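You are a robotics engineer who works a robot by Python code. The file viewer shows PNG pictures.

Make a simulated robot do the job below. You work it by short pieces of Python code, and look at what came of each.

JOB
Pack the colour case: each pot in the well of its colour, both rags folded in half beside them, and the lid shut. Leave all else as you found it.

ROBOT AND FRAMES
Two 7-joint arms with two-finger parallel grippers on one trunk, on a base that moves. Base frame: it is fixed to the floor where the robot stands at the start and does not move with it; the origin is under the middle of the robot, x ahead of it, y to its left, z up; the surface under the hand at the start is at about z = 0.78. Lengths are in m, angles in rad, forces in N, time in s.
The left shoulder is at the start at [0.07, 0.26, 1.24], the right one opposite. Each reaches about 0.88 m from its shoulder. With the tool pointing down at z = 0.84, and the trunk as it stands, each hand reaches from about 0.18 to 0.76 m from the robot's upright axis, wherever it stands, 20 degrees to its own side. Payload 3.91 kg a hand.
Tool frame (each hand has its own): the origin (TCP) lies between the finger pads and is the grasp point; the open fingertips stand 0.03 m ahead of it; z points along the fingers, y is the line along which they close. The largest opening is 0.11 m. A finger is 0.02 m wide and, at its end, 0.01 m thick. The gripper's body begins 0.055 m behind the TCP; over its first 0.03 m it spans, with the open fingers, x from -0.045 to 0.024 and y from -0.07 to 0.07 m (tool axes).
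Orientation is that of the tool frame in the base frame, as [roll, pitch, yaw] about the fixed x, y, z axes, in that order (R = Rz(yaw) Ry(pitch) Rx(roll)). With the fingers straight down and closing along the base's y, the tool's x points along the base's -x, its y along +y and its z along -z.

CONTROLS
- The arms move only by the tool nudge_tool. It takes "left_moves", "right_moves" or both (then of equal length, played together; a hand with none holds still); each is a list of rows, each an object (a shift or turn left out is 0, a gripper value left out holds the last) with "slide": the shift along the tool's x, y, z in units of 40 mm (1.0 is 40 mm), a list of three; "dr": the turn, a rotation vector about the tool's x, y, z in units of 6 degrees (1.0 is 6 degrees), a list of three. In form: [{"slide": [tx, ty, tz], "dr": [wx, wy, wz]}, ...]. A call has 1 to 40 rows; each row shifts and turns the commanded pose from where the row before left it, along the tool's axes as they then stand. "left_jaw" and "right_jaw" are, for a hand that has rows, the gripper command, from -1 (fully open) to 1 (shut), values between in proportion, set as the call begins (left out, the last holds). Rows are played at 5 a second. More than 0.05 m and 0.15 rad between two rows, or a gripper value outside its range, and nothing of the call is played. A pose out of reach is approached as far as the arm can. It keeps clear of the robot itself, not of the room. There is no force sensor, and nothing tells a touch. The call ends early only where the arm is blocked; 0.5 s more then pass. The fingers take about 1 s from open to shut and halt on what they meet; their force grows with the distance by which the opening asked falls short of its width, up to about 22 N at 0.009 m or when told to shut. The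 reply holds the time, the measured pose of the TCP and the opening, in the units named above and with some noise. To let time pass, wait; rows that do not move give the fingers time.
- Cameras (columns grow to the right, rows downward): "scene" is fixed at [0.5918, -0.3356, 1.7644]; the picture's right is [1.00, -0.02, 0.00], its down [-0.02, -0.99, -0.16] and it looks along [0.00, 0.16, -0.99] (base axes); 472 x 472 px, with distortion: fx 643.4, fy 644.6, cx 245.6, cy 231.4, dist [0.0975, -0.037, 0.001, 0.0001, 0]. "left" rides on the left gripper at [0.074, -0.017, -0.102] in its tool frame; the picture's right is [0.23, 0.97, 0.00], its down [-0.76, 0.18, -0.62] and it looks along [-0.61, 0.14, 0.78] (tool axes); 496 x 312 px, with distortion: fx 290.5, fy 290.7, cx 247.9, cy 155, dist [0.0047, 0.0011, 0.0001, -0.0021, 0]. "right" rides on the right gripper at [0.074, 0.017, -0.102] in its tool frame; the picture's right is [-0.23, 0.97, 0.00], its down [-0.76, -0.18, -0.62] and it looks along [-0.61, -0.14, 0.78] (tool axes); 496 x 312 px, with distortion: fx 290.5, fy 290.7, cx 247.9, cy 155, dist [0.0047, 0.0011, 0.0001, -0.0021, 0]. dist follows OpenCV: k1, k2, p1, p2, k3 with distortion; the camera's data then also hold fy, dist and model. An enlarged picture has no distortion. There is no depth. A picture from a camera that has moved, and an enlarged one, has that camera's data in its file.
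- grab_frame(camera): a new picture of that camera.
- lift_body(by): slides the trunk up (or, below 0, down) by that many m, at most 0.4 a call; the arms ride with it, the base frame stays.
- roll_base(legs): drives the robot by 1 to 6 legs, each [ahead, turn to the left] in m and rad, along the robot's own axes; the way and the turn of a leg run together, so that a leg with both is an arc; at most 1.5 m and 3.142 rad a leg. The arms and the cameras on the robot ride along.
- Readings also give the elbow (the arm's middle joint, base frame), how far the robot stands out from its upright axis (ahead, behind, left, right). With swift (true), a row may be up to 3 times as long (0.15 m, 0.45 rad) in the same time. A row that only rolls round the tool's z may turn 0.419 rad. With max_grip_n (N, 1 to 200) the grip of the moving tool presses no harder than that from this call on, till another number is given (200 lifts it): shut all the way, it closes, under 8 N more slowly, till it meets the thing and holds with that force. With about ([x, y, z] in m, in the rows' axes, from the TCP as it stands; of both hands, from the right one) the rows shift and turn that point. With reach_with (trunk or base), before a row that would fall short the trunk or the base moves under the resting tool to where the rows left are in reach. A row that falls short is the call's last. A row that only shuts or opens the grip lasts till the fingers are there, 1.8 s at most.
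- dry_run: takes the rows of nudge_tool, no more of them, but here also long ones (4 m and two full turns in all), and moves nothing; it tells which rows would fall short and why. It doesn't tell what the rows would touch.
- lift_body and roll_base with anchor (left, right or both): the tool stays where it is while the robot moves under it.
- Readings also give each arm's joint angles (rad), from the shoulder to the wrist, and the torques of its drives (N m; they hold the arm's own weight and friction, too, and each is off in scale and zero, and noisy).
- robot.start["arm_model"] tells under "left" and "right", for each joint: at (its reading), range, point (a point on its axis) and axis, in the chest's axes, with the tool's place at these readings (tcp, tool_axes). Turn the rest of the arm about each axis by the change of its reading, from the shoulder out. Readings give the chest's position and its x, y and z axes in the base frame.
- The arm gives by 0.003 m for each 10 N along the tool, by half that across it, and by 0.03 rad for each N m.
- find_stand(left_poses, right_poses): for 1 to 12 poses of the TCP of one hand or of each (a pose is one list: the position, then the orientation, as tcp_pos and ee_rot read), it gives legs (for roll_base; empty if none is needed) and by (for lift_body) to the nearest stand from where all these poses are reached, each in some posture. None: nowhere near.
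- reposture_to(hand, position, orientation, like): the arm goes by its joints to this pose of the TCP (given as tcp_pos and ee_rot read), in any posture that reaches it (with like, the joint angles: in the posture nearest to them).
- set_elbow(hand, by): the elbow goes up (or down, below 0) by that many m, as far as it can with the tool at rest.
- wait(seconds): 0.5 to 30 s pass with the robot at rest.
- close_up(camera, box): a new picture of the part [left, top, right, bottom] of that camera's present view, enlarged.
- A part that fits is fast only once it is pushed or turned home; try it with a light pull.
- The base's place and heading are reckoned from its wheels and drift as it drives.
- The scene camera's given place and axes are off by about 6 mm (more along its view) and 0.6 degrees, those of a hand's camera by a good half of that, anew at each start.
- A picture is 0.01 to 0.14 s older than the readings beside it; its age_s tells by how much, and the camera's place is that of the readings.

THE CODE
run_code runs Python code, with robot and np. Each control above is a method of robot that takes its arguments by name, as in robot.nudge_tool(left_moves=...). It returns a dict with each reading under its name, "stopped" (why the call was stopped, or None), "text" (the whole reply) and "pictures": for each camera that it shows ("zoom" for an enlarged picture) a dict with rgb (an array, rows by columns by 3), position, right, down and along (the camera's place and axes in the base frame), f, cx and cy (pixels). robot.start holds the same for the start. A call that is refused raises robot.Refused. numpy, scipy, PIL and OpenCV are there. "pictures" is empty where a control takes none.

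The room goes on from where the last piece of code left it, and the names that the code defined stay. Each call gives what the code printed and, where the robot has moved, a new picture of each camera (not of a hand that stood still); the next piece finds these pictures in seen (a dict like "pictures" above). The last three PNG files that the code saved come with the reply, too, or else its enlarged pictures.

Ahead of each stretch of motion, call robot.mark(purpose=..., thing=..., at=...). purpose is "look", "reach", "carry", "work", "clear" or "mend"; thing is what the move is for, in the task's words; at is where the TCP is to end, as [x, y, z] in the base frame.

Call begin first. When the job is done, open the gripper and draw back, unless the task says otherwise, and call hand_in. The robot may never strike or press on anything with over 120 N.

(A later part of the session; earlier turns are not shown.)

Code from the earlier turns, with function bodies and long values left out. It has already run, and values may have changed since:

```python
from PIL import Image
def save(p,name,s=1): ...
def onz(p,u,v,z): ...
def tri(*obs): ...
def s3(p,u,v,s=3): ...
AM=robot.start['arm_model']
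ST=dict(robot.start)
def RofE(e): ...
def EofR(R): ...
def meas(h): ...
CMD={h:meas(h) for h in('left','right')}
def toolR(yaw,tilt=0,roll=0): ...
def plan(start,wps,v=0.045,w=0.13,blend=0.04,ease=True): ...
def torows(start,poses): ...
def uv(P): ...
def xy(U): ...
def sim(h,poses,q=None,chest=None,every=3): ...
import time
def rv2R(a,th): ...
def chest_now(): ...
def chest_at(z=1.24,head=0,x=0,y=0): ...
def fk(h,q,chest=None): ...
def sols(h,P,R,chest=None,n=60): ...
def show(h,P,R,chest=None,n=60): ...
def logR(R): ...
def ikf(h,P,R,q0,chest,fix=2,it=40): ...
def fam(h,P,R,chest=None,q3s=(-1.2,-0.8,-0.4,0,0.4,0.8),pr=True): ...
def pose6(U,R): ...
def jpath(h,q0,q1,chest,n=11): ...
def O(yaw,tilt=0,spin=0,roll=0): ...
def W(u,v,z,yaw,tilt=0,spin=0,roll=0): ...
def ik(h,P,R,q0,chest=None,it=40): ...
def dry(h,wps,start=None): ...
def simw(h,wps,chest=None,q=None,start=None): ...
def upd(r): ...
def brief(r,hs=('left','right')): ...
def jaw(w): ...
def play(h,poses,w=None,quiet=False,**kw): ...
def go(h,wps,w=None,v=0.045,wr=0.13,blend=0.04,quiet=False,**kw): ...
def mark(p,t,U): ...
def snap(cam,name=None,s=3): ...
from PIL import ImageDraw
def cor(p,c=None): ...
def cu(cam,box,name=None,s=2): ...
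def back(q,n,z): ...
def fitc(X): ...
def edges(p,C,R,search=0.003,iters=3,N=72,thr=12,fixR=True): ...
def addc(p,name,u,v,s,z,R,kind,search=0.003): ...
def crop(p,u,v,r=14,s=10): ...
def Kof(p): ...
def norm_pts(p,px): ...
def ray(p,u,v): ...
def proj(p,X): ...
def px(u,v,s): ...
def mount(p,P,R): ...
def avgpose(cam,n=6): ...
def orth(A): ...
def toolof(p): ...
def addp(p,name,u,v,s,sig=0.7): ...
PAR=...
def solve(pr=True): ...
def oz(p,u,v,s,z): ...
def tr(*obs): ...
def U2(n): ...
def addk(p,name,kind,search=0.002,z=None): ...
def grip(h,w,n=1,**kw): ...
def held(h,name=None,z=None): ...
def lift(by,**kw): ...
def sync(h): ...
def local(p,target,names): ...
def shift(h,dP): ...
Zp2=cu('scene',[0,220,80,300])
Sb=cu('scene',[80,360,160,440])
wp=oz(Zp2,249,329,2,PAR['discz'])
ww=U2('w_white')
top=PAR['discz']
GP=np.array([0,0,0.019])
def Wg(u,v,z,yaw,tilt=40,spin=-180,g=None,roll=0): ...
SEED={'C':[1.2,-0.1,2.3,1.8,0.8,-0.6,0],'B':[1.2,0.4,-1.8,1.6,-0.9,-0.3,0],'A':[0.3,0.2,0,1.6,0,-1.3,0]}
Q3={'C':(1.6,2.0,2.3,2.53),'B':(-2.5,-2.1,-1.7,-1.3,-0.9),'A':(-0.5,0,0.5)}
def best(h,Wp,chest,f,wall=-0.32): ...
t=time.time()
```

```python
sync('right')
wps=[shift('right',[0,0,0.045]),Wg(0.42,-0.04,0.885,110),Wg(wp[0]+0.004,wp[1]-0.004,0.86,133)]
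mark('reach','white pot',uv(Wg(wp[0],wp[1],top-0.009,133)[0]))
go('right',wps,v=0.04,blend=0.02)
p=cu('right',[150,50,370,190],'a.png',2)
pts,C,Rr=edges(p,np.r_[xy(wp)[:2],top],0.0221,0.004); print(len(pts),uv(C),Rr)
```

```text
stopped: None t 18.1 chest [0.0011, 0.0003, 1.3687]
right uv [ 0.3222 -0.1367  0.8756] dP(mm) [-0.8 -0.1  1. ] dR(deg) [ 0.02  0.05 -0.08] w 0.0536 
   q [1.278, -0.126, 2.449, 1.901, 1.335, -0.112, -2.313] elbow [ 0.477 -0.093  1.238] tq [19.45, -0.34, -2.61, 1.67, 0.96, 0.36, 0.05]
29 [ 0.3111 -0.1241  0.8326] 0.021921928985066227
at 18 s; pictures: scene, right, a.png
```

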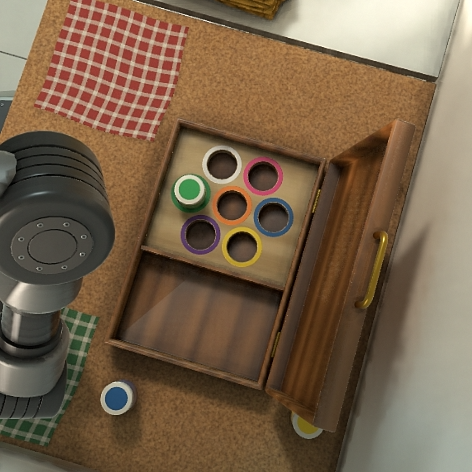

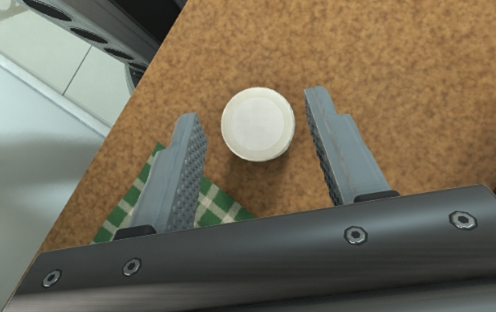

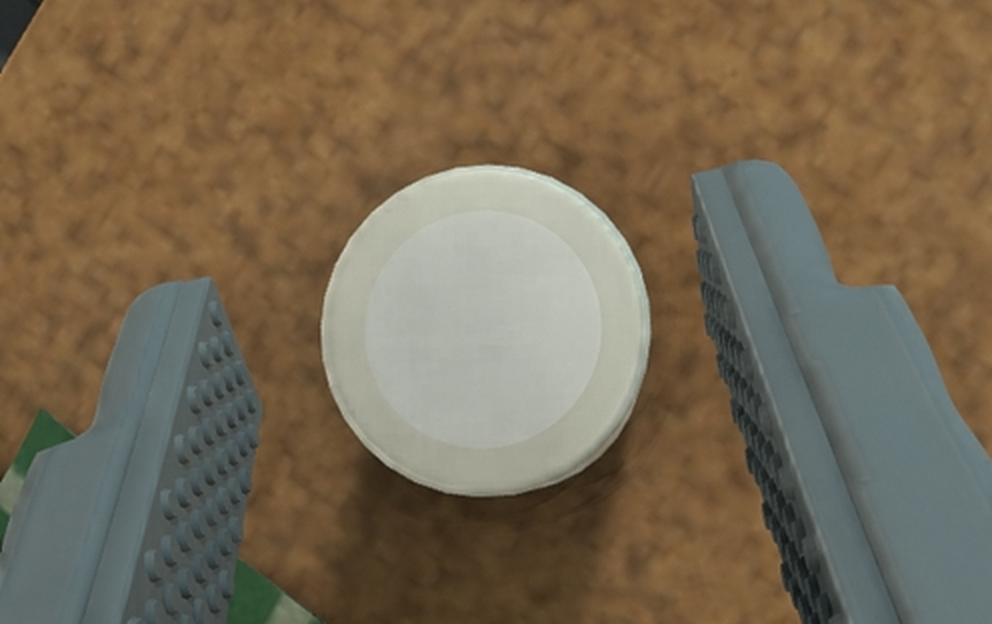

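```python
wp=oz(p,483.5,329,2,top); print(wp)
sync('right')
go('right',[Wg(wp[0],wp[1],top-0.009,133)],w=0.060,v=0.018,quiet=True)
grip('right',0)
p=cu('right',[150,50,370,190],'a.png',2)
```

```text
[ 0.3114 -0.124   0.8326]
stopped: None t 20.4 chest [0.001, 0.0004, 1.3687]
right uv [ 0.3189 -0.1343  0.8369] dP(mm) [-0.9 -1.4 -1.2] dR(deg) [ 0.02  0.05 -0.08] w 0.0436 
   q [1.199, -0.119, 2.477, 1.768, 1.302, -0.143, -2.236] elbow [ 0.468 -0.102  1.21 ] tq [18.55, -0.04, -2.23, 1.4, 1.04, 0.2, 0.01]
at 20 s; pictures: scene, right, a.png
```

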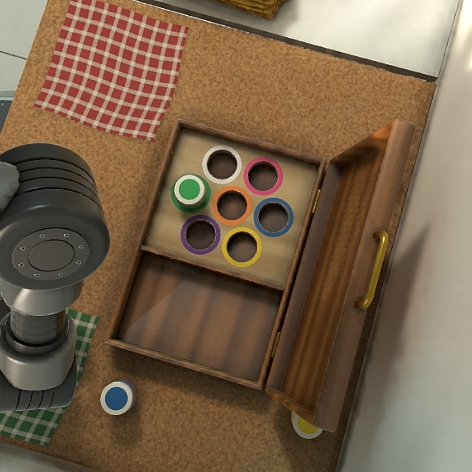

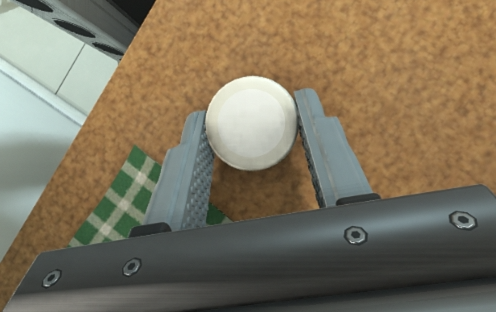

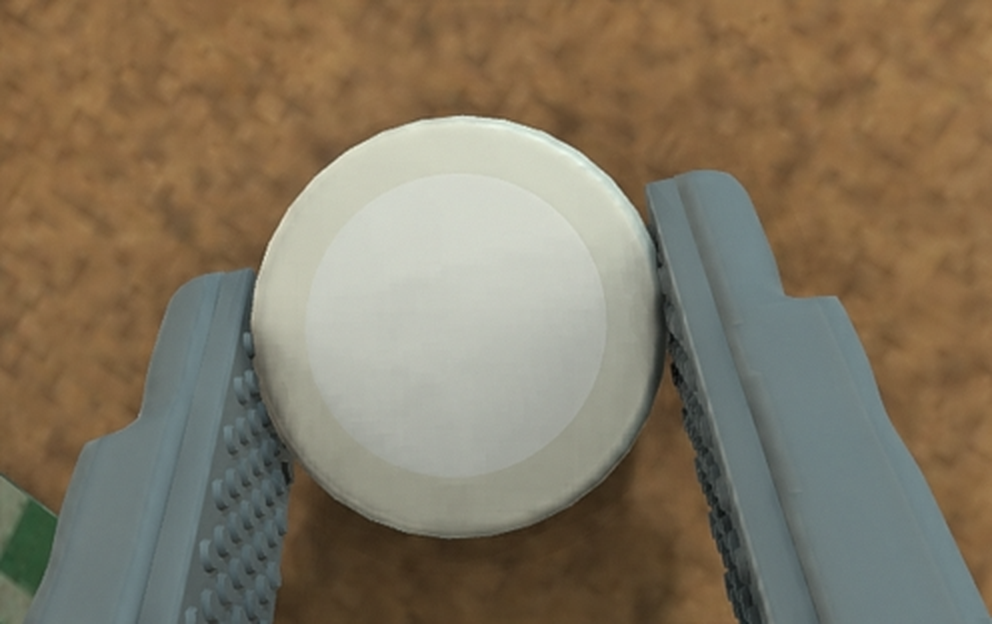

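```python
P,R=toolof(p); D=R.T@(onz(cor(p),*px(456,325.5,2),top)-P); print(D)
sync('right'); hov=PAR['ringz']+0.049+0.008
wps=[shift('right',[0,0,0.06]),Wg(0.44,-0.02,0.905,112,g=D),Wg(ww[0],ww[1],0.905,85,g=D),Wg(ww[0],ww[1],hov,85,g=D)]
print(dry('right',plan(CMD['right'],wps,blend=0.02)))
```

```text
[0.0065 0.0002 0.0117]
every row is in reach
at 20 s; pictures: scene
```

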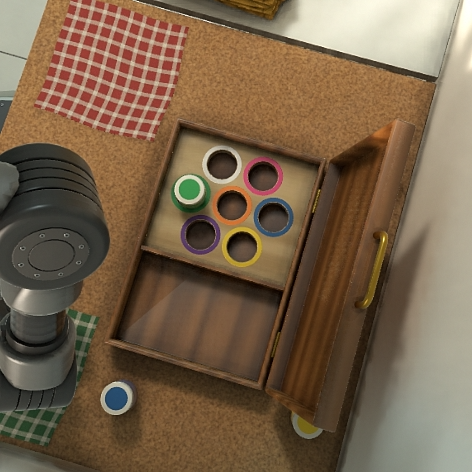

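```python
mark('carry','white pot',uv(wps[-1][0])-[0,0,0.023])
go('right',wps,v=0.04,blend=0.015)
Rn=snap('right','a.png',2); p=cu('right',[150,50,370,190],'b.png',2)
T=local(Rn,'white',['pink','orange','blue','green'])
P,R=toolof(Rn); err=np.r_[T,0]-(P+R@D); err[2]=0; print('needed shift uv mm',uv(err)*1e3,'disc z',(P+R@D)[2])
```

```text
stopped: None t 23.3 chest [0.0012, 0.0005, 1.3684]
right uv [0.5497 0.0703 0.8695] dP(mm) [-1.3 -0.6  2. ] dR(deg) [ 0.33 -0.06 -0.03] w 0.0436 
   q [1.381, -0.344, 2.494, 1.321, 1.059, -0.496, -0.81] elbow [ 0.446 -0.018  1.278] tq [24.9, -1.99, -2.13, -2.26, 0.99, -0.57, -0.02]
pink 45 [1.1 1.1] R 0.0298; blue 34 [1.1 1.1] R 0.0300; 
well at [0.5535 0.0843 0.    ]
needed shift uv mm [1.7604 0.1003 0.    ] disc z 0.8646927682151304
at 23 s; pictures: scene, right, a.png, b.png
```

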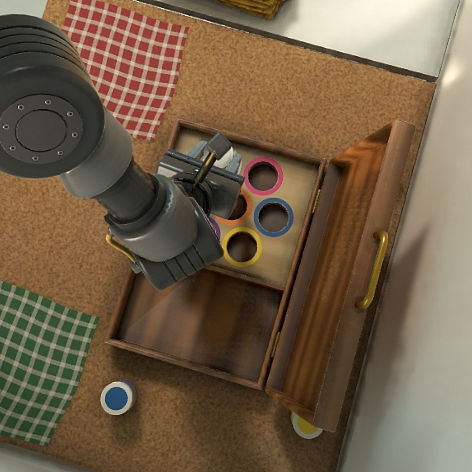

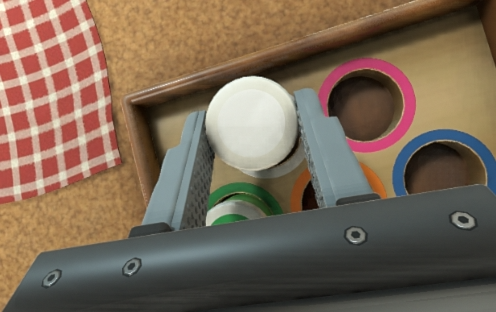

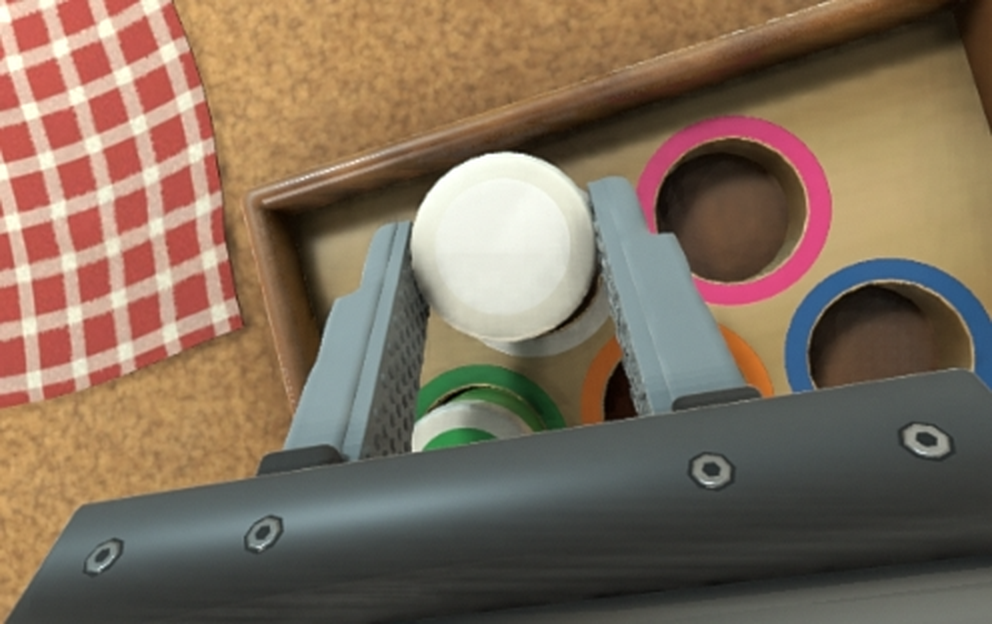

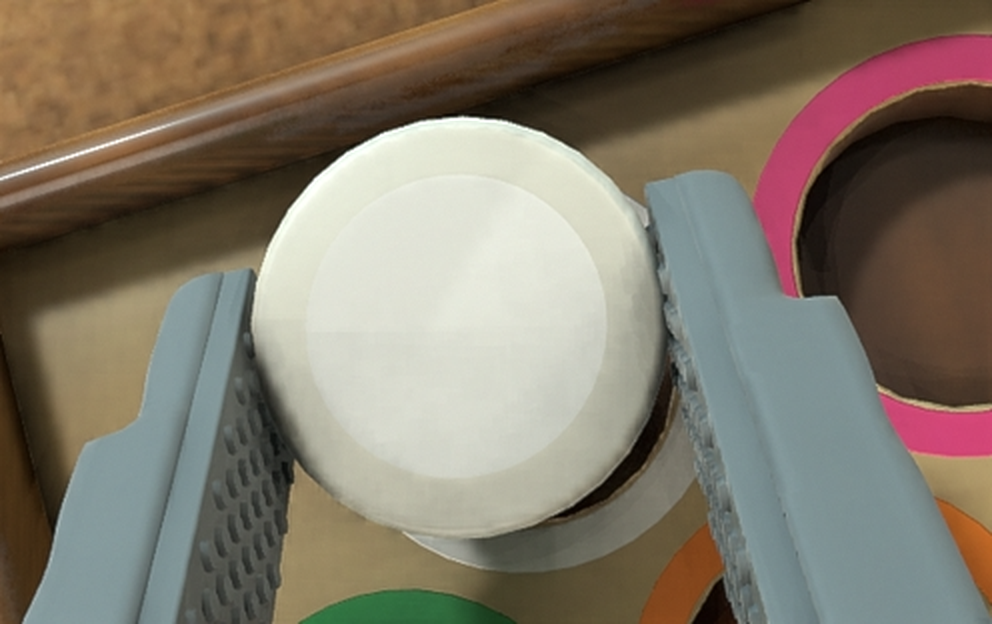

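```python
dz=(top+0.007)-(P+R@D)[2]
go('right',[shift('right',err+[0,0,-0.005]),shift('right',err+[0,0,dz])],v=0.008,blend=0.002)
p=cu('right',[150,50,370,190],'a.png',2); P,R=toolof(p); print(uv(P+R@D))
```

```text
stopped: None t 24.6 chest [0.001, 0.0003, 1.3683]
right uv [0.5523 0.0701 0.8437] dP(mm) [-0.5 -0.8  1.3] dR(deg) [ 0.33 -0.05  0.09] w 0.0436 
   q [1.302, -0.339, 2.438, 1.213, 1.038, -0.515, -0.737] elbow [ 0.441 -0.021  1.25 ] tq [23.29, -2.81, -2.14, -2.09, 0.73, -0.52, 0.04]
[0.5542 0.0828 0.8388]
at 25 s; pictures: scene, right, a.png
```

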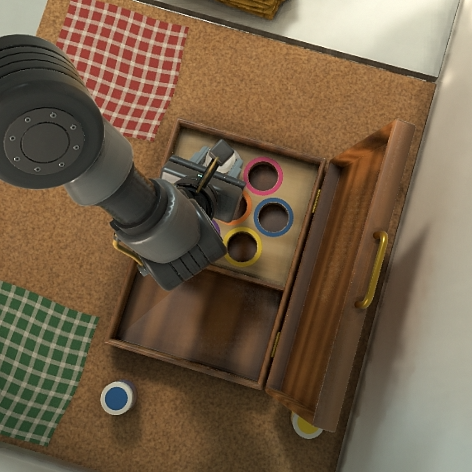

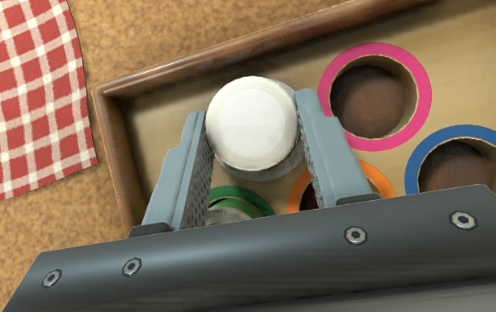

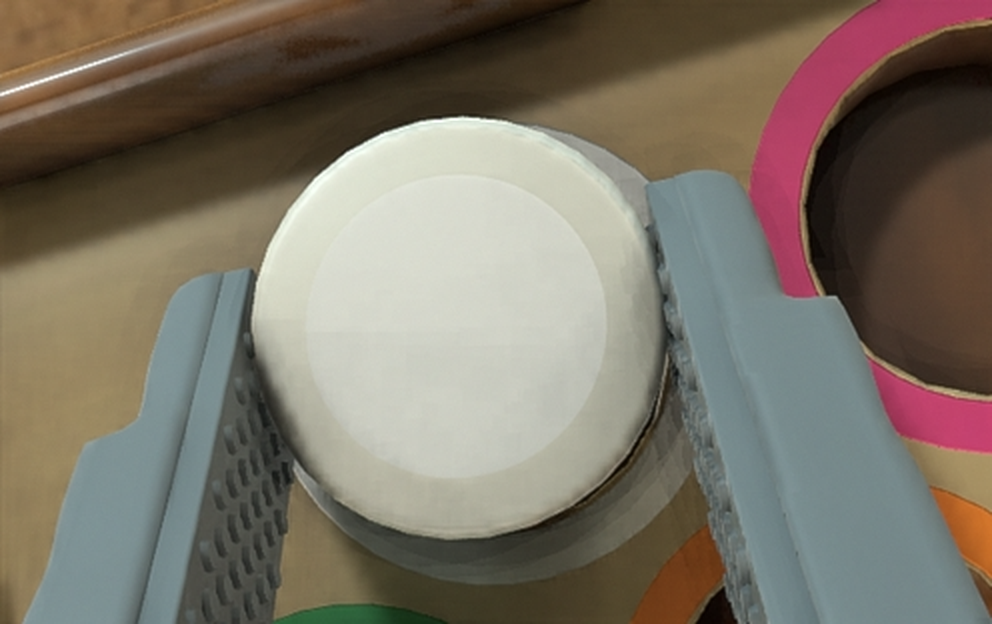

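```python
mark('clear','white pot',uv(CMD['right'][0])+[0,0,0.05])
grip('right',0.054)
p=cu('right',[150,50,370,190],'a.png',2)
bp=np.array([0.5095,-0.2875]); bw=U2('w_blue'); sync('right')
for tl,yw,yp in ((40,5,65),(30,5,65),(25,10,65)):
    wps=[shift('right',[0,0,0.045]),Wg(0.53,-0.12,0.89,50,tl),Wg(bp[0],bp[1],0.875,yw,tl),Wg(bp[0],bp[1],top-0.009,yw,tl),Wg(bp[0],bp[1],0.89,yw,tl),Wg(bw[0],bw[1],0.89,yp,tl),Wg(bw[0],bw[1],0.83,yp,tl)]
    simw('right',wps); print(dry('right',wps))
```

```text
stopped: None t 25.2 chest [0.0012, 0.0004, 1.3682]
right uv [0.5508 0.0704 0.843 ] dP(mm) [-2.  -0.6  0.6] dR(deg) [ 0.15 -0.21 -0.  ] w 0.0537 
   q [1.299, -0.339, 2.438, 1.21, 1.035, -0.515, -0.735] elbow [ 0.439 -0.02   1.251] tq [23.61, -1.28, -2.05, -2.56, 0.9, -0.63, -0.03]
[0.552 0.071 0.888] q [ 1.4  -0.39  2.42  1.37  1.13 -0.53 -0.79] err 0.000 elbow [ 0.44 -0.    1.29] (vmin -0.00) wrist [ 0.54 -0.05  1.03]
[ 0.522 -0.129  0.905] q [ 1.38 -0.08  2.45  1.89  1.45 -0.88 -1.15] err 0.000 elbow [ 0.49 -0.11  1.27] (vmin -0.11) wrist [ 0.44 -0.22  1.05]
[ 0.497 -0.289  0.89 ] q [ 1.3   0.19  2.57  2.01  1.34 -1.23 -0.77] err 0.000 elbow [ 0.5  -0.2   1.24] (vmin -0.20) wrist [ 0.38 -0.3   1.04]
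[ 0.497 -0.289  0.838] q [ 1.22  0.02  2.57  1.88  0.71 -1.3  -0.03] err 0.000 elbow [ 0.48 -0.15  1.21] (vmin -0.18) wrist [ 0.38 -0.3   0.98]
[ 0.497 -0.289  0.905] q [ 0.81 -0.35  1.64  2.05  1.44 -1.48  0.22] err 0.000 elbow [ 0.37 -0.05  1.11] (vmin -0.10) wrist [ 0.38 -0.3   1.05]
[0.645 0.015 0.905] q [ 1.32 -0.39  2.07  1.27  1.1  -0.74 -0.24] err 0.001 elbow [ 0.44 -0.01  1.26] (vmin -0.03) wrist [ 0.59 -0.1   1.05]
[0.645 0.015 0.845] q [ 1.21 -0.33  2.12  1.08  0.92 -0.72 -0.14] err 0.000 elbow [ 0.44 -0.03  1.22] (vmin -0.03) wrist [ 0.59 -0.1   0.99]
right hand would fall short: row 5, 6, 7 (row 5: the arm would meet the robot's body; short by 0.007 m and 0.0 rad; another posture of the arm reaches the last pose; with reach_with the robot looks for a place from which the rows are in reach)
[0.552 0.071 0.888] q [ 1.4  -0.39  2.42  1.37  1.13 -0.53 -0.79] err 0.000 elbow [ 0.44 -0.    1.29] (vmin -0.00) wrist [ 0.54 -0.05  1.03]
[ 0.524 -0.127  0.906] q [ 1.45 -0.22  2.39  1.92  1.18 -0.77 -0.81] err 0.000 elbow [ 0.48 -0.06  1.3 ] (vmin -0.06) wrist [ 0.46 -0.2   1.07]
[ 0.5   -0.288  0.891] q [ 1.38  0.01  2.43  2.03  0.97 -1.04 -0.23] err 0.000 elbow [ 0.5  -0.14  1.27] (vmin -0.14) wrist [ 0.41 -0.3   1.06]
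[ 0.5   -0.288  0.84 ] q [ 1.29 -0.    2.52  1.88  0.7  -1.05  0.02] err 0.000 elbow [ 0.49 -0.14  1.24] (vmin -0.14) wrist [ 0.41 -0.3   1.  ]
[ 0.5   -0.288  0.906] q [ 1.38 -0.01  2.37  2.07  1.08 -1.04 -0.29] err 0.000 elbow [ 0.5  -0.13  1.28] (vmin -0.13) wrist [ 0.41 -0.3   1.07]
[0.647 0.018 0.906] q [ 1.45 -0.36  2.3   1.28  0.94 -0.41 -0.28] err 0.000 elbow [ 0.45 -0.01  1.31] (vmin -0.11) wrist [ 0.61 -0.07  1.07]
[0.647 0.018 0.846] q [ 1.32 -0.3   2.33  1.09  0.82 -0.39 -0.21] err 0.000 elbow [ 0.45 -0.03  1.26] (vmin -0.03) wrist [ 0.61 -0.07  1.01]
every row is in reach
[0.552 0.071 0.888] q [ 1.4  -0.39  2.42  1.37  1.13 -0.53 -0.79] err 0.000 elbow [ 0.44 -0.    1.29] (vmin -0.00) wrist [ 0.54 -0.05  1.03]
[ 0.525 -0.126  0.907] q [ 1.48 -0.28  2.37  1.91  1.08 -0.7  -0.67] err 0.000 elbow [ 0.47 -0.04  1.31] (vmin -0.04) wrist [ 0.47 -0.19  1.08]
[ 0.502 -0.289  0.892] q [ 1.39  0.01  2.38  2.    1.02 -0.9  -0.3 ] err 0.000 elbow [ 0.5  -0.14  1.28] (vmin -0.14) wrist [ 0.42 -0.3   1.06]
[ 0.502 -0.289  0.841] q [ 1.29 -0.01  2.43  1.86  0.83 -0.93 -0.09] err 0.000 elbow [ 0.49 -0.13  1.24] (vmin -0.13) wrist [ 0.42 -0.3   1.01]
[ 0.502 -0.289  0.907] q [ 1.41 -0.    2.34  2.04  1.08 -0.89 -0.35] err 0.000 elbow [ 0.51 -0.14  1.29] (vmin -0.14) wrist [ 0.42 -0.3   1.08]
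[0.647 0.019 0.907] q [ 1.47 -0.38  2.3   1.25  0.9  -0.3  -0.22] err 0.000 elbow [ 0.45 -0.    1.31] (vmin -0.10) wrist [ 0.61 -0.05  1.08]
[0.647 0.019 0.847] q [ 1.33 -0.32  2.32  1.07  0.8  -0.28 -0.17] err 0.000 elbow [ 0.45 -0.03  1.26] (vmin -0.03) wrist [ 0.61 -0.05  1.02]
every row is in reach
at 25 s; pictures: scene, right, a.png
```

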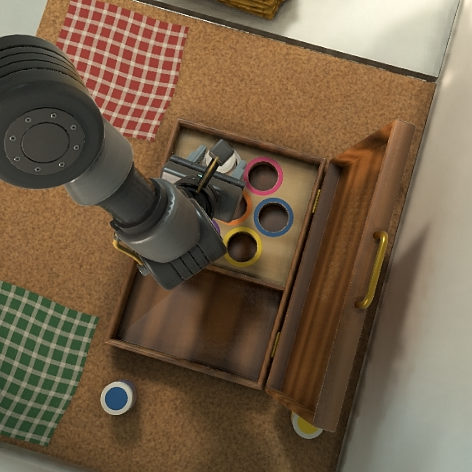

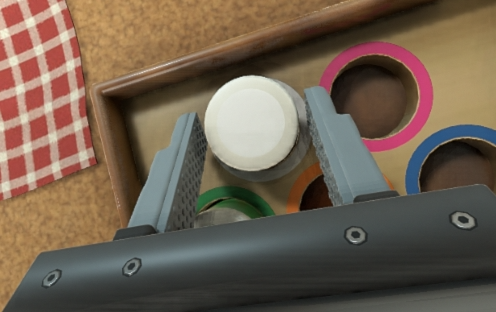

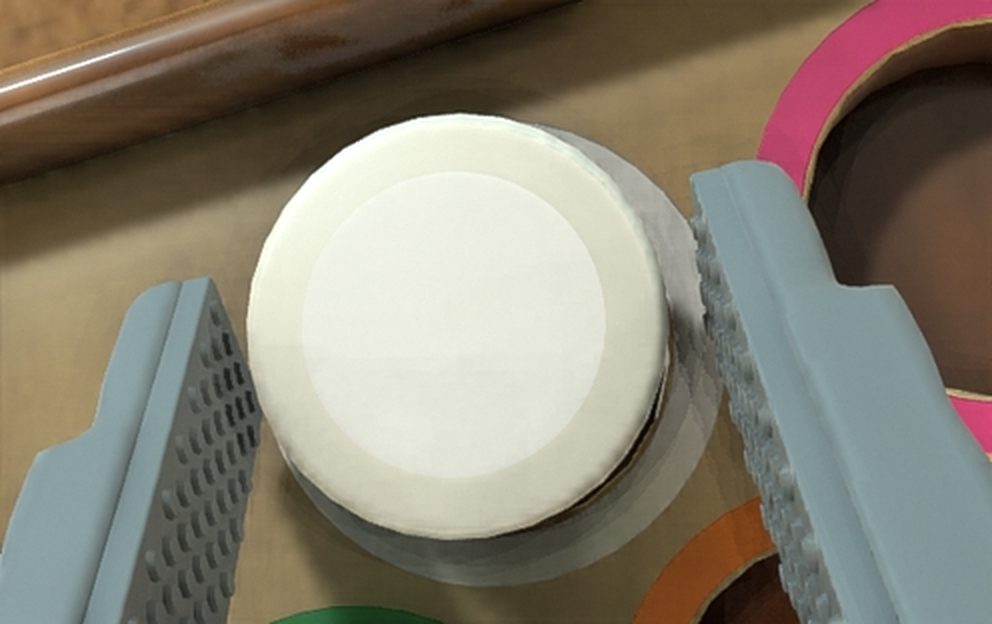

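```python
tl=27
wps=[shift('right',[0,0,0.045]),Wg(0.53,-0.12,0.89,50,tl),Wg(bp[0],bp[1],0.875,10,tl),Wg(bp[0],bp[1],top-0.009,10,tl)]
ps=plan(CMD['right'],wps[:3],0.042,0.13,0.02); ps=ps+plan(ps[-1],wps[3:],0.02)
print(dry('right',ps))
mark('reach','blue pot',uv(wps[-1][0]))
play('right',ps,w=0.060)
D=held('right','a.png')
```

```text
every row is in reach
stopped: None t 29.0 chest [0.0004, 0.0001, 1.3711]
right uv [ 0.5024 -0.2901  0.8411] dP(mm) [ 1.4 -1.1  0.6] dR(deg) [0.02 0.08 0.24] w 0.0596 
   q [1.178, -0.126, 2.255, 1.843, 0.922, -1.03, 0.042] elbow [ 0.464 -0.102  1.208] tq [18.61, 0.44, -4.1, 1.6, -0.07, -0.62, 0.05]
disc uv [ 0.5095 -0.2877  0.8335] in tool [ 0.0029 -0.0002  0.0104] 43
at 29 s; pictures: scene, right, a.png
```

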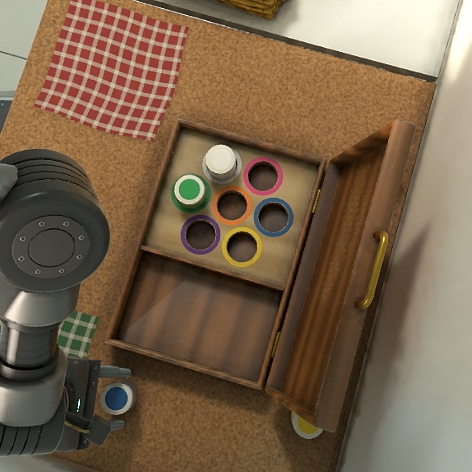

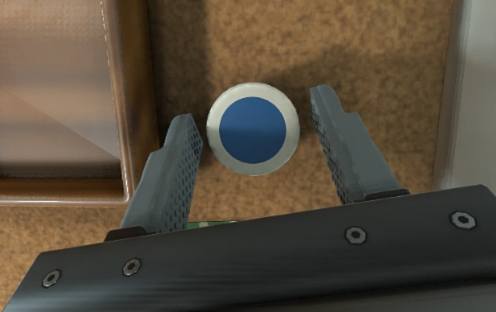

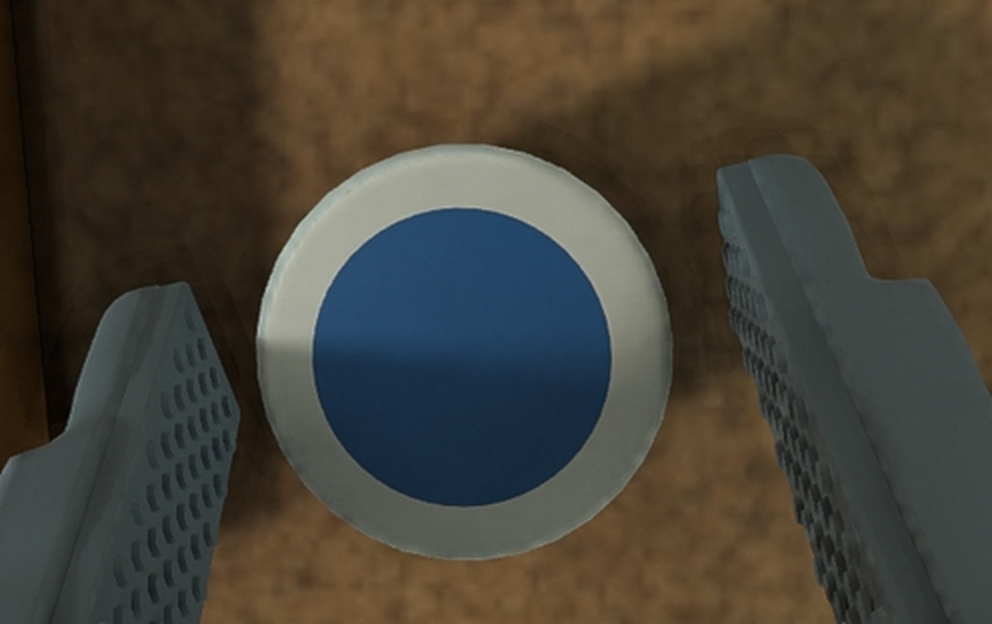

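```python
grip('right',0); D=held('right','c.png'); ztab=(toolof(snap('right'))[0]+CMD['right'][1]@D)[2]; print('disc z on table',ztab)
sync('right')
wps=[shift('right',[0,0,0.055]),Wg(0.58,-0.13,0.90,40,tl,g=D),Wg(bw[0],bw[1],0.89,65,tl,g=D),Wg(bw[0],bw[1],hov,65,tl,g=D)]
t_=dry('right',plan(CMD['right'],wps,blend=0.015)); print(t_); assert t_.startswith('every')
mark('carry','blue pot',uv(wps[-1][0])-[0,0,0.023])
go('right',wps,v=0.042,blend=0.015)
Rn=snap('right','a.png',2); D2=held('right','b.png')
T=local(Rn,'blue',['pink','orange','yellow','purple'])
P,R=toolof(Rn); err=np.r_[T,0]-(P+R@D); err[2]=0; print('needed shift uv mm',uv(err)*1e3,'disc z',(P+R@D)[2])
```

```text
stopped: None t 30.3 chest [0.0004, -0.0003, 1.371]
right uv [ 0.5027 -0.2893  0.8411] dP(mm) [ 1.7 -0.3  0.6] dR(deg) [-0.04  0.12 -0.02] w 0.0432 
   q [1.182, -0.127, 2.257, 1.843, 0.913, -1.028, 0.052] elbow [ 0.46  -0.099  1.212] tq [18.87, 1.2, -4.41, 1.17, -0.13, -0.64, 0.05]
disc uv [ 0.5099 -0.2878  0.833 ] in tool [ 0.0032 -0.      0.01  ] 43
disc z on table 0.832988519599136
every row is in reach
stopped: None t 33.2 chest [0.0, -0.0006, 1.3696]
right uv [0.6475 0.0194 0.8716] dP(mm) [ 0.  -0.1  1.5] dR(deg) [-0.11 -0.21 -0.24] w 0.0432 
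   q [1.344, -0.377, 2.213, 1.138, 0.876, -0.386, -0.129] elbow [ 0.44  -0.013  1.271] tq [26.96, -1.96, -3.83, -2.39, 0.13, -0.71, -0.03]
disc uv [0.6501 0.0283 0.8634] in tool [ 0.0031 -0.      0.0101] 60
pink 51 [0.6 2.8] R 0.0302; 
well at [0.6512 0.029  0.    ]
needed shift uv mm [1.169  0.6839 0.    ] disc z 0.8635831537798951
at 33 s; pictures: scene, right, c.png, a.png, b.png
```

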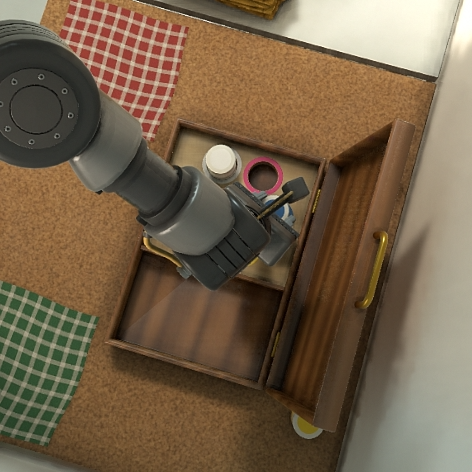

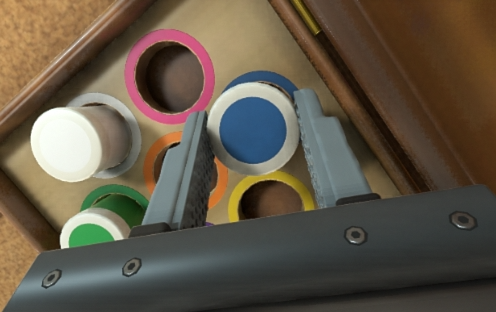

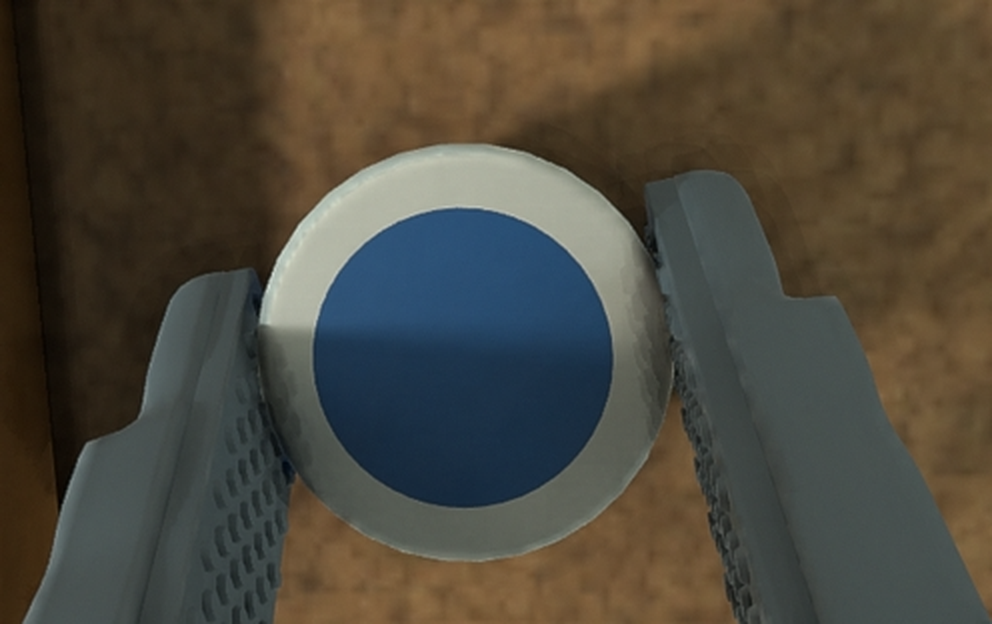

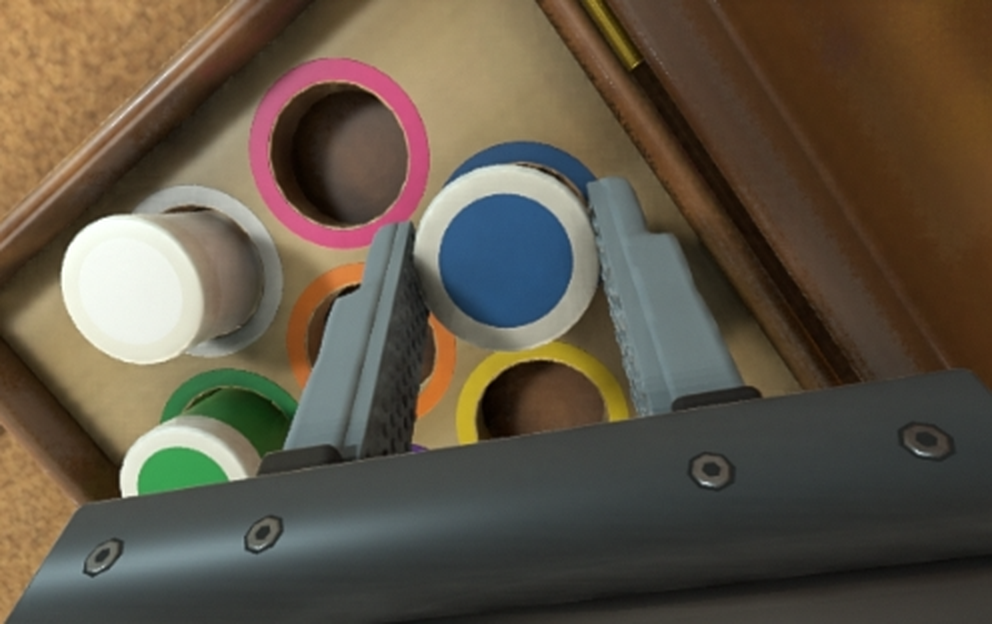

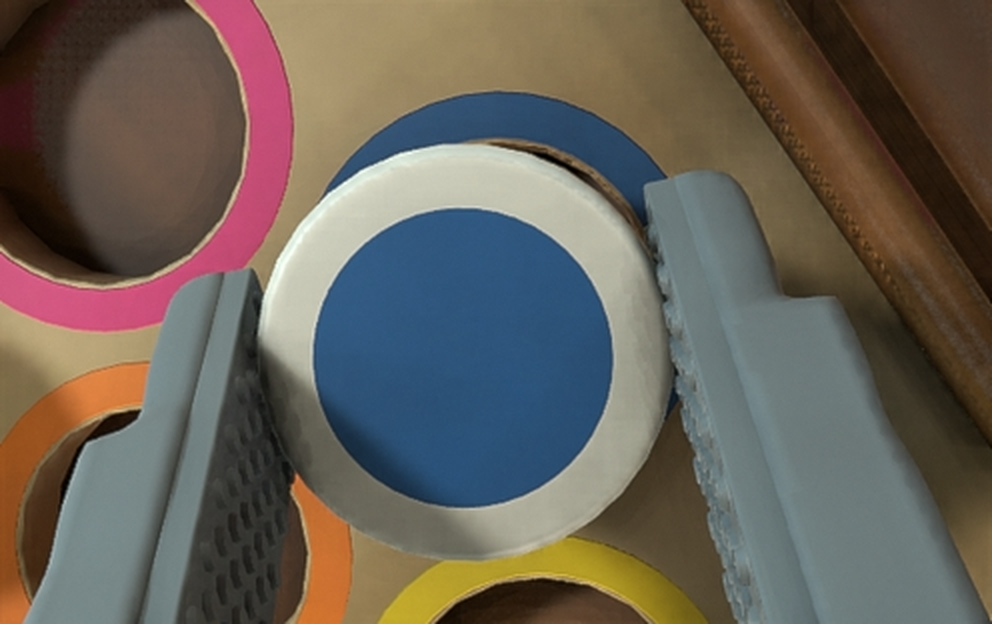

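```python
def seat(h,D,err,zdisc,thing,w=0.054):
    dz=(top+0.0072)-zdisc
    go(h,[shift(h,err+[0,0,-0.005]),shift(h,err+[0,0,dz])],v=0.008,blend=0.002)
    D2=held(h,'a.png')
    if np.linalg.norm(D2-D)>0.0015: print('SLIP',D2-D); return
    mark('clear',thing,uv(CMD[h][0])+[0,0,0.05]); grip(h,w); held(h,'b.png')
seat('right',D,err,(P+R@D)[2],'blue pot')
```

```text
stopped: None t 34.4 chest [0.0, -0.0002, 1.3695]
right uv [0.6477 0.0203 0.8471] dP(mm) [-1.   0.1  0.8] dR(deg) [-0.11 -0.21 -0.35] w 0.0432 
   q [1.293, -0.347, 2.22, 1.054, 0.834, -0.37, -0.096] elbow [ 0.442 -0.021  1.252] tq [25.82, -1.39, -3.68, -2.66, 0.08, -0.75, -0.03]
disc uv [0.651  0.0257 0.8392] in tool [ 0.0031 -0.      0.0101] 60
stopped: None t 35.2 chest [-0.0001, -0.0001, 1.3695]
right uv [0.648  0.0204 0.8469] dP(mm) [-0.7  0.2  0.6] dR(deg) [-0.11 -0.21 -0.24] w 0.0546 
   q [1.292, -0.347, 2.218, 1.051, 0.833, -0.368, -0.094] elbow [ 0.44  -0.024  1.25 ] tq [25.68, -1.8, -3.47, -2.38, 0.1, -0.59, 0.0]
disc uv [0.6514 0.026  0.8392] in tool [0.0033 0.     0.01  ] 72
at 35 s; pictures: scene, right, a.png, b.png
```

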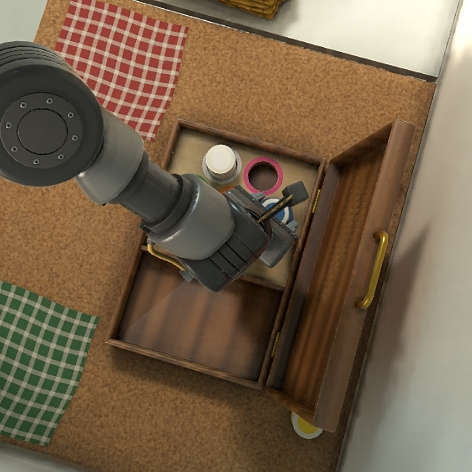

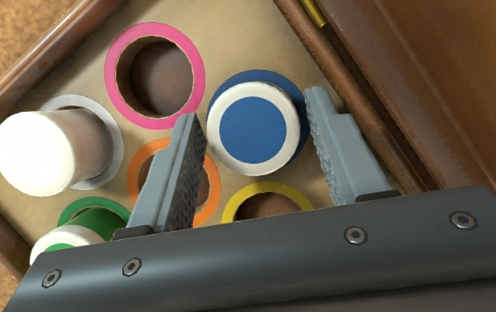

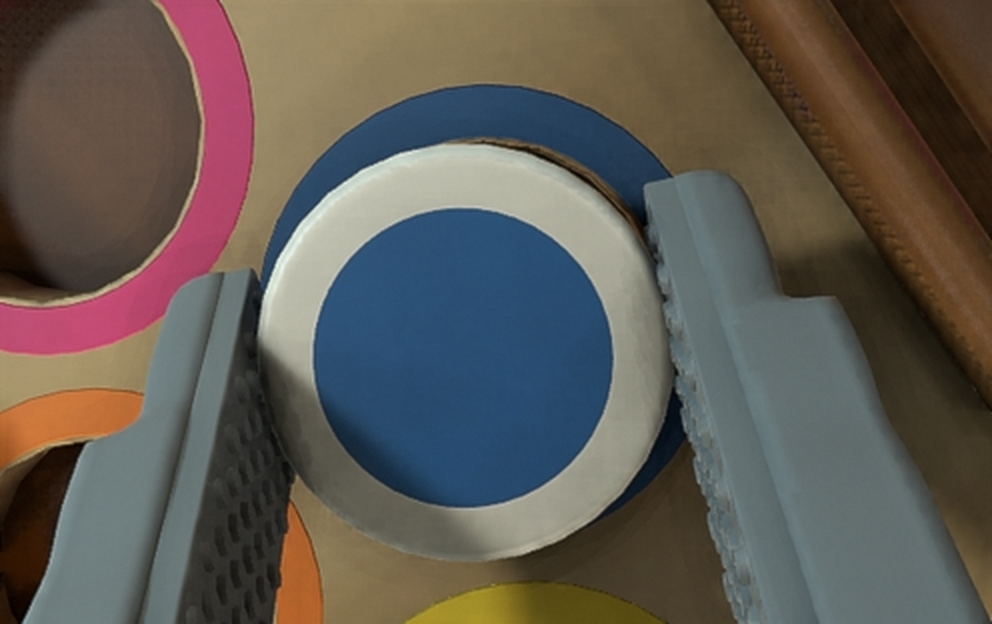

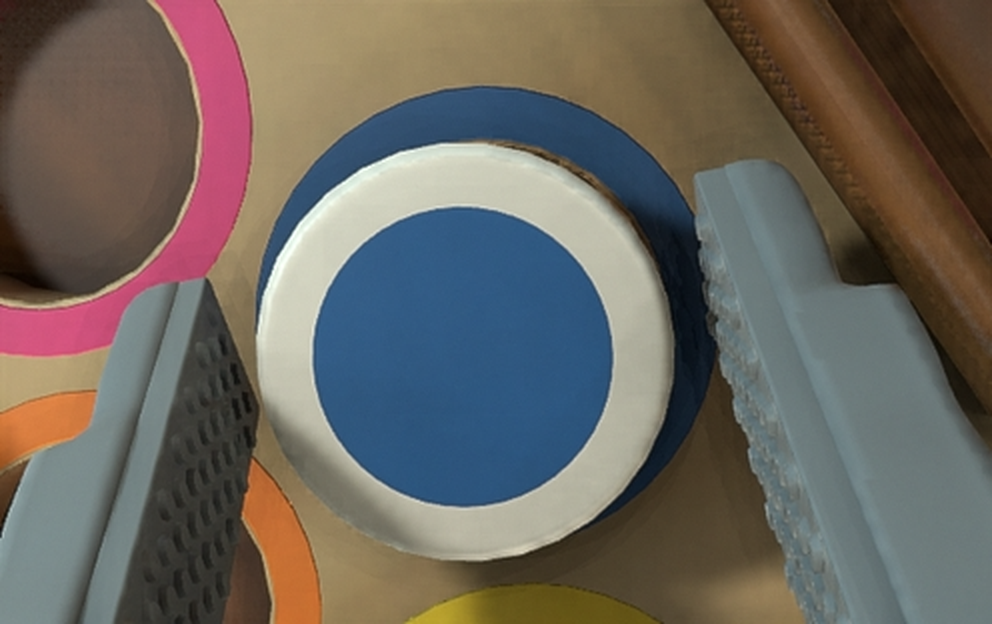

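```python
def boxpts(x,y,z,d=0.008):
    g=np.stack(np.meshgrid(*[np.linspace(a,b,max(2,int(np.ceil((b-a)/d))+1)) for a,b in (x,y,z)],indexing='ij'),-1)
    m=np.zeros(g.shape[:3],bool); m[[0,-1]]=1; m[:,[0,-1]]=1; m[:,:,[0,-1]]=1; return g[m]
def handpts(h,w):
    P=[];Rd=[];N=[]
    def add(p,r,n): P.append(p);Rd.append(np.full(len(p),r));N.extend([n]*len(p))
    for s in(1,-1):
        add(boxpts((-.01,.01),(w/2,w/2+.012),(0,.03),.006)*[1,s,1],0,'tip'); add(boxpts((-.011,.011),(w/2,w/2+.017),(-.055,0),.007)*[1,s,1],0,'finger')
        add(boxpts((-.03,.02),(w/2,w/2+.017),(-.075,-.045))*[1,s,1],0,'carrier')
    add(boxpts((-.045,.024),(-.061,.061),(-.115,-.055)),0,'body')
    add(np.array([[.081,.019*(1 if h=='right' else -1),-.112]]),.025,'cam'); add(np.array([[.05,.01*(1 if h=='right' else -1),-.125]]),.015,'bracket')
    add(np.array([[0,0,-.135]]),.048,'flange'); add(np.array([[0,0,-.19]]),.065,'wrist')
    return np.vstack(P),np.concatenate(Rd),np.array(N)
def sdbox(X,lo,hi):
    d=np.maximum(np.array(lo)-X,X-np.array(hi)); return np.linalg.norm(np.maximum(d,0),axis=1)+np.minimum(d.max(1),0)
LID=dict(a=np.radians(102.3)); HU,HZ=0.7055,0.824
def envd(X,case=True):
    a=LID['a']; e1=np.array([-np.cos(a),0,np.sin(a)]); e2=np.array([np.sin(a),0,np.cos(a)]); Y=X-[HU,0,HZ]
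    d={'lid':sdbox(np.c_[Y@e1,X[:,1],Y@e2],[0.0,-0.220,0],[0.236,0.130,0.026]),'back':0.840-X[:,0],'right':X[:,1]+0.400,'table':X[:,2]-0.783}
    walls=[sdbox(X,[.469,-.22,.78],[.478,.13,.823]),sdbox(X,[.694,-.22,.78],[.703,.13,.823]),sdbox(X,[.469,-.22,.78],[.703,-.211,.823]),sdbox(X,[.469,.121,.78],[.703,.13,.823]),sdbox(X,[.469,-.078,.78],[.703,-.072,.819]),sdbox(X,[.469,-.075,.78],[.703,.13,.806])]
    d['case']=np.min(walls,0)
    if POTS:
        d['pots']=np.min([ (lambda r,z:np.hypot(np.maximum(r,0),np.maximum(z,0))+np.minimum(np.maximum(r,z),0))(np.linalg.norm(X[:,:2]-c,axis=1)-0.023,X[:,2]-0.840) for c in POTS],0)
    return d
POTS=[U2('w_'+n) for n in('green','white','blue')]
def clear(h,pose,w,skip=()):
    P,Rd,N=handpts(h,w); X=uv(P@pose[1].T+pose[0]); out={}
    for k,d in envd(X).items():
        if k in skip: continue
        i=np.argmin(d-Rd); out[k]=(round(float((d-Rd)[i])*1e3),str(N[i]))
    return out
def clearpath(h,poses,w,start=None,skip=()):
    res={}; prev=start or CMD[h]
    for k,ps_ in enumerate(poses):
        for s in (0.5,1):
            po=(prev[0]*(1-s)+ps_[0]*s,orth(prev[1]*(1-s)+ps_[1]*s))
            for n,v in clear(h,po,w,skip).items():
                if n not in res or v[0]<res[n][0]: res[n]=v+(k,)
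        prev=ps_
    return res
yp=U2('p_yellow'); print(yp)
for tl in (30,35,40,45,50):
    for yw in (25,35,45,55):
        Wp=Wg(yp[0],yp[1],top-0.009,yw,tl); b=best('right',Wp,chest_now(),'C')
        print(tl,yw,clear('right',Wp,0.054,('table','pots')),None if b is None else round(b[0],2))
```

```text
[ 0.777  -0.2441]
30 25 {'lid': (-13, 'body'), 'back': (26, 'cam'), 'right': (47, 'wrist'), 'case': (39, 'finger')} 0.51
30 35 {'lid': (-10, 'body'), 'back': (23, 'cam'), 'right': (31, 'wrist'), 'case': (35, 'finger')} 0.53
30 45 {'lid': (-2, 'body'), 'back': (21, 'cam'), 'right': (17, 'wrist'), 'case': (32, 'finger')} 0.21
30 55 {'lid': (2, 'finger'), 'back': (20, 'cam'), 'right': (5, 'wrist'), 'case': (33, 'finger')} None
35 25 {'lid': (-12, 'body'), 'back': (33, 'tip'), 'right': (40, 'wrist'), 'case': (35, 'body')} 0.48
35 35 {'lid': (-6, 'body'), 'back': (29, 'tip'), 'right': (22, 'wrist'), 'case': (33, 'finger')} 0.57
35 45 {'lid': (0, 'finger'), 'back': (25, 'tip'), 'right': (6, 'wrist'), 'case': (31, 'finger')} 0.39
35 55 {'lid': (3, 'finger'), 'back': (23, 'tip'), 'right': (-7, 'wrist'), 'case': (32, 'finger')} None
40 25 {'lid': (-7, 'body'), 'back': (33, 'tip'), 'right': (34, 'wrist'), 'case': (29, 'body')} 0.47
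40 35 {'lid': (-2, 'finger'), 'back': (29, 'tip'), 'right': (14, 'wrist'), 'case': (31, 'finger')} 0.56
40 45 {'lid': (2, 'finger'), 'back': (25, 'tip'), 'right': (-4, 'wrist'), 'case': (30, 'finger')} 0.48
40 55 {'lid': (3, 'finger'), 'back': (23, 'tip'), 'right': (-19, 'wrist'), 'case': (32, 'finger')} None
45 25 {'lid': (-5, 'finger'), 'back': (33, 'tip'), 'right': (28, 'wrist'), 'case': (22, 'body')} 0.47
45 35 {'lid': (-1, 'finger'), 'back': (28, 'tip'), 'right': (6, 'wrist'), 'case': (29, 'finger')} 0.55
45 45 {'lid': (1, 'finger'), 'back': (25, 'tip'), 'right': (-14, 'wrist'), 'case': (29, 'finger')} 0.54
45 55 {'lid': (4, 'finger'), 'back': (23, 'tip'), 'right': (-30, 'wrist'), 'case': (31, 'finger')} None
50 25 {'lid': (-4, 'finger'), 'back': (33, 'tip'), 'right': (23, 'wrist'), 'case': (15, 'body')} 0.47
50 35 {'lid': (-1, 'finger'), 'back': (28, 'tip'), 'right': (-1, 'wrist'), 'case': (27, 'finger')} 0.54
50 45 {'lid': (2, 'finger'), 'back': (25, 'tip'), 'right': (-22, 'wrist'), 'case': (28, 'finger')} 0.56
50 55 {'lid': (5, 'finger'), 'back': (23, 'tip'), 'right': (-40, 'wrist'), 'case': (31, 'finger')} None
at 35 s; pictures: none, as the robot has not moved
```

```python
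for tl in (20,25,30,34):
    for yw in (50,57,64,71,78):
        Wp=Wg(yp[0],yp[1],top-0.009,yw,tl); s=''
        for cz in (1.3,1.24,1.18,1.12):
            b=best('right',Wp,chest_at(cz),'C'); s+=' %s'%(None if b is None else '%.2f/q4=%.1f'%(b[0],b[1][3]))
        print(tl,yw,clear('right',Wp,0.054,('table','pots','case')),s)
P,T_,pts,ax=fk('right',ST['right_joint angles'])
S=cu('scene',[130,150,320,320]); im=Image.fromarray(S['rgb']).resize((944,944),Image.LANCZOS); d=ImageDraw.Draw(im)
for X,r in ((pts[5],0.065),(pts[5],0.05),(pts[4],0.05)):
    a=np.linspace(0,6.3,40); q=proj(cor(S),X+r*np.c_[np.cos(a),np.sin(a),0*a])*2; d.line([tuple(x) for x in q],fill=(255,255,0))
hp=handpts('right',0.0546)[0]
for x in proj(cor(S),hp@T_.T+P)[::3]*2: d.point(tuple(x),fill=(0,255,255))
im.save('a.png')
```

```text
20 50 {'lid': (-8, 'body'), 'back': (3, 'cam'), 'right': (36, 'wrist')}  0.39/q4=0.4 0.42/q4=0.8 0.40/q4=0.9 0.38/q4=1.0
20 57 {'lid': (-3, 'body'), 'back': (5, 'cam'), 'right': (31, 'wrist')}  None 0.36/q4=0.6 0.34/q4=0.8 0.32/q4=0.9
20 64 {'lid': (1, 'body'), 'back': (7, 'cam'), 'right': (27, 'wrist')}  None 0.28/q4=0.3 0.28/q4=0.7 0.26/q4=0.8
20 71 {'lid': (6, 'finger'), 'back': (6, 'body'), 'right': (23, 'wrist')}  None None 0.24/q4=0.7 0.24/q4=0.8
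20 78 {'lid': (10, 'tip'), 'back': (4, 'body'), 'right': (21, 'wrist')}  None None None 0.24/q4=0.6
25 50 {'lid': (-3, 'body'), 'back': (12, 'cam'), 'right': (23, 'wrist')}  0.45/q4=0.5 0.41/q4=0.8 0.38/q4=1.0 0.36/q4=1.1
25 57 {'lid': (2, 'body'), 'back': (12, 'cam'), 'right': (17, 'wrist')}  0.22/q4=0.3 0.34/q4=0.7 0.31/q4=0.9 0.29/q4=1.0
25 64 {'lid': (3, 'finger'), 'back': (12, 'body'), 'right': (12, 'wrist')}  None 0.27/q4=0.4 0.24/q4=0.7 0.24/q4=1.0
25 71 {'lid': (8, 'finger'), 'back': (8, 'body'), 'right': (7, 'wrist')}  None None 0.24/q4=0.6 0.24/q4=0.8
25 78 {'lid': (10, 'cam'), 'back': (5, 'body'), 'right': (5, 'wrist')}  None None None 0.14/q4=0.5
30 50 {'lid': (1, 'finger'), 'back': (20, 'cam'), 'right': (11, 'wrist')}  0.44/q4=0.6 0.38/q4=0.9 0.34/q4=1.0 0.33/q4=1.1
30 57 {'lid': (3, 'finger'), 'back': (20, 'cam'), 'right': (3, 'wrist')}  0.28/q4=0.3 0.31/q4=0.7 0.28/q4=0.9 0.26/q4=1.0
30 64 {'lid': (5, 'finger'), 'back': (15, 'body'), 'right': (-3, 'wrist')}  None 0.24/q4=0.4 0.24/q4=0.8 0.24/q4=1.0
30 71 {'lid': (10, 'tip'), 'back': (11, 'body'), 'right': (-8, 'wrist')}  None None 0.23/q4=0.5 0.24/q4=0.8
30 78 {'lid': (10, 'tip'), 'back': (7, 'body'), 'right': (-11, 'wrist')}  None None None None
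34 50 {'lid': (2, 'finger'), 'back': (24, 'tip'), 'right': (1, 'wrist')}  0.43/q4=0.6 0.35/q4=0.9 0.31/q4=1.0 0.30/q4=1.1
34 57 {'lid': (3, 'finger'), 'back': (22, 'tip'), 'right': (-7, 'wrist')}  0.34/q4=0.4 0.29/q4=0.7 0.24/q4=0.9 0.24/q4=1.1
34 64 {'lid': (6, 'finger'), 'back': (18, 'body'), 'right': (-14, 'wrist')}  None 0.24/q4=0.5 0.24/q4=0.8 0.24/q4=0.9
34 71 {'lid': (10, 'tip'), 'back': (12, 'body'), 'right': (-20, 'wrist')}  None None 0.16/q4=0.4 0.19/q4=0.7
34 78 {'lid': (10, 'tip'), 'back': (8, 'body'), 'right': (-23, 'wrist')}  None None None None
at 35 s; pictures: a.png
```

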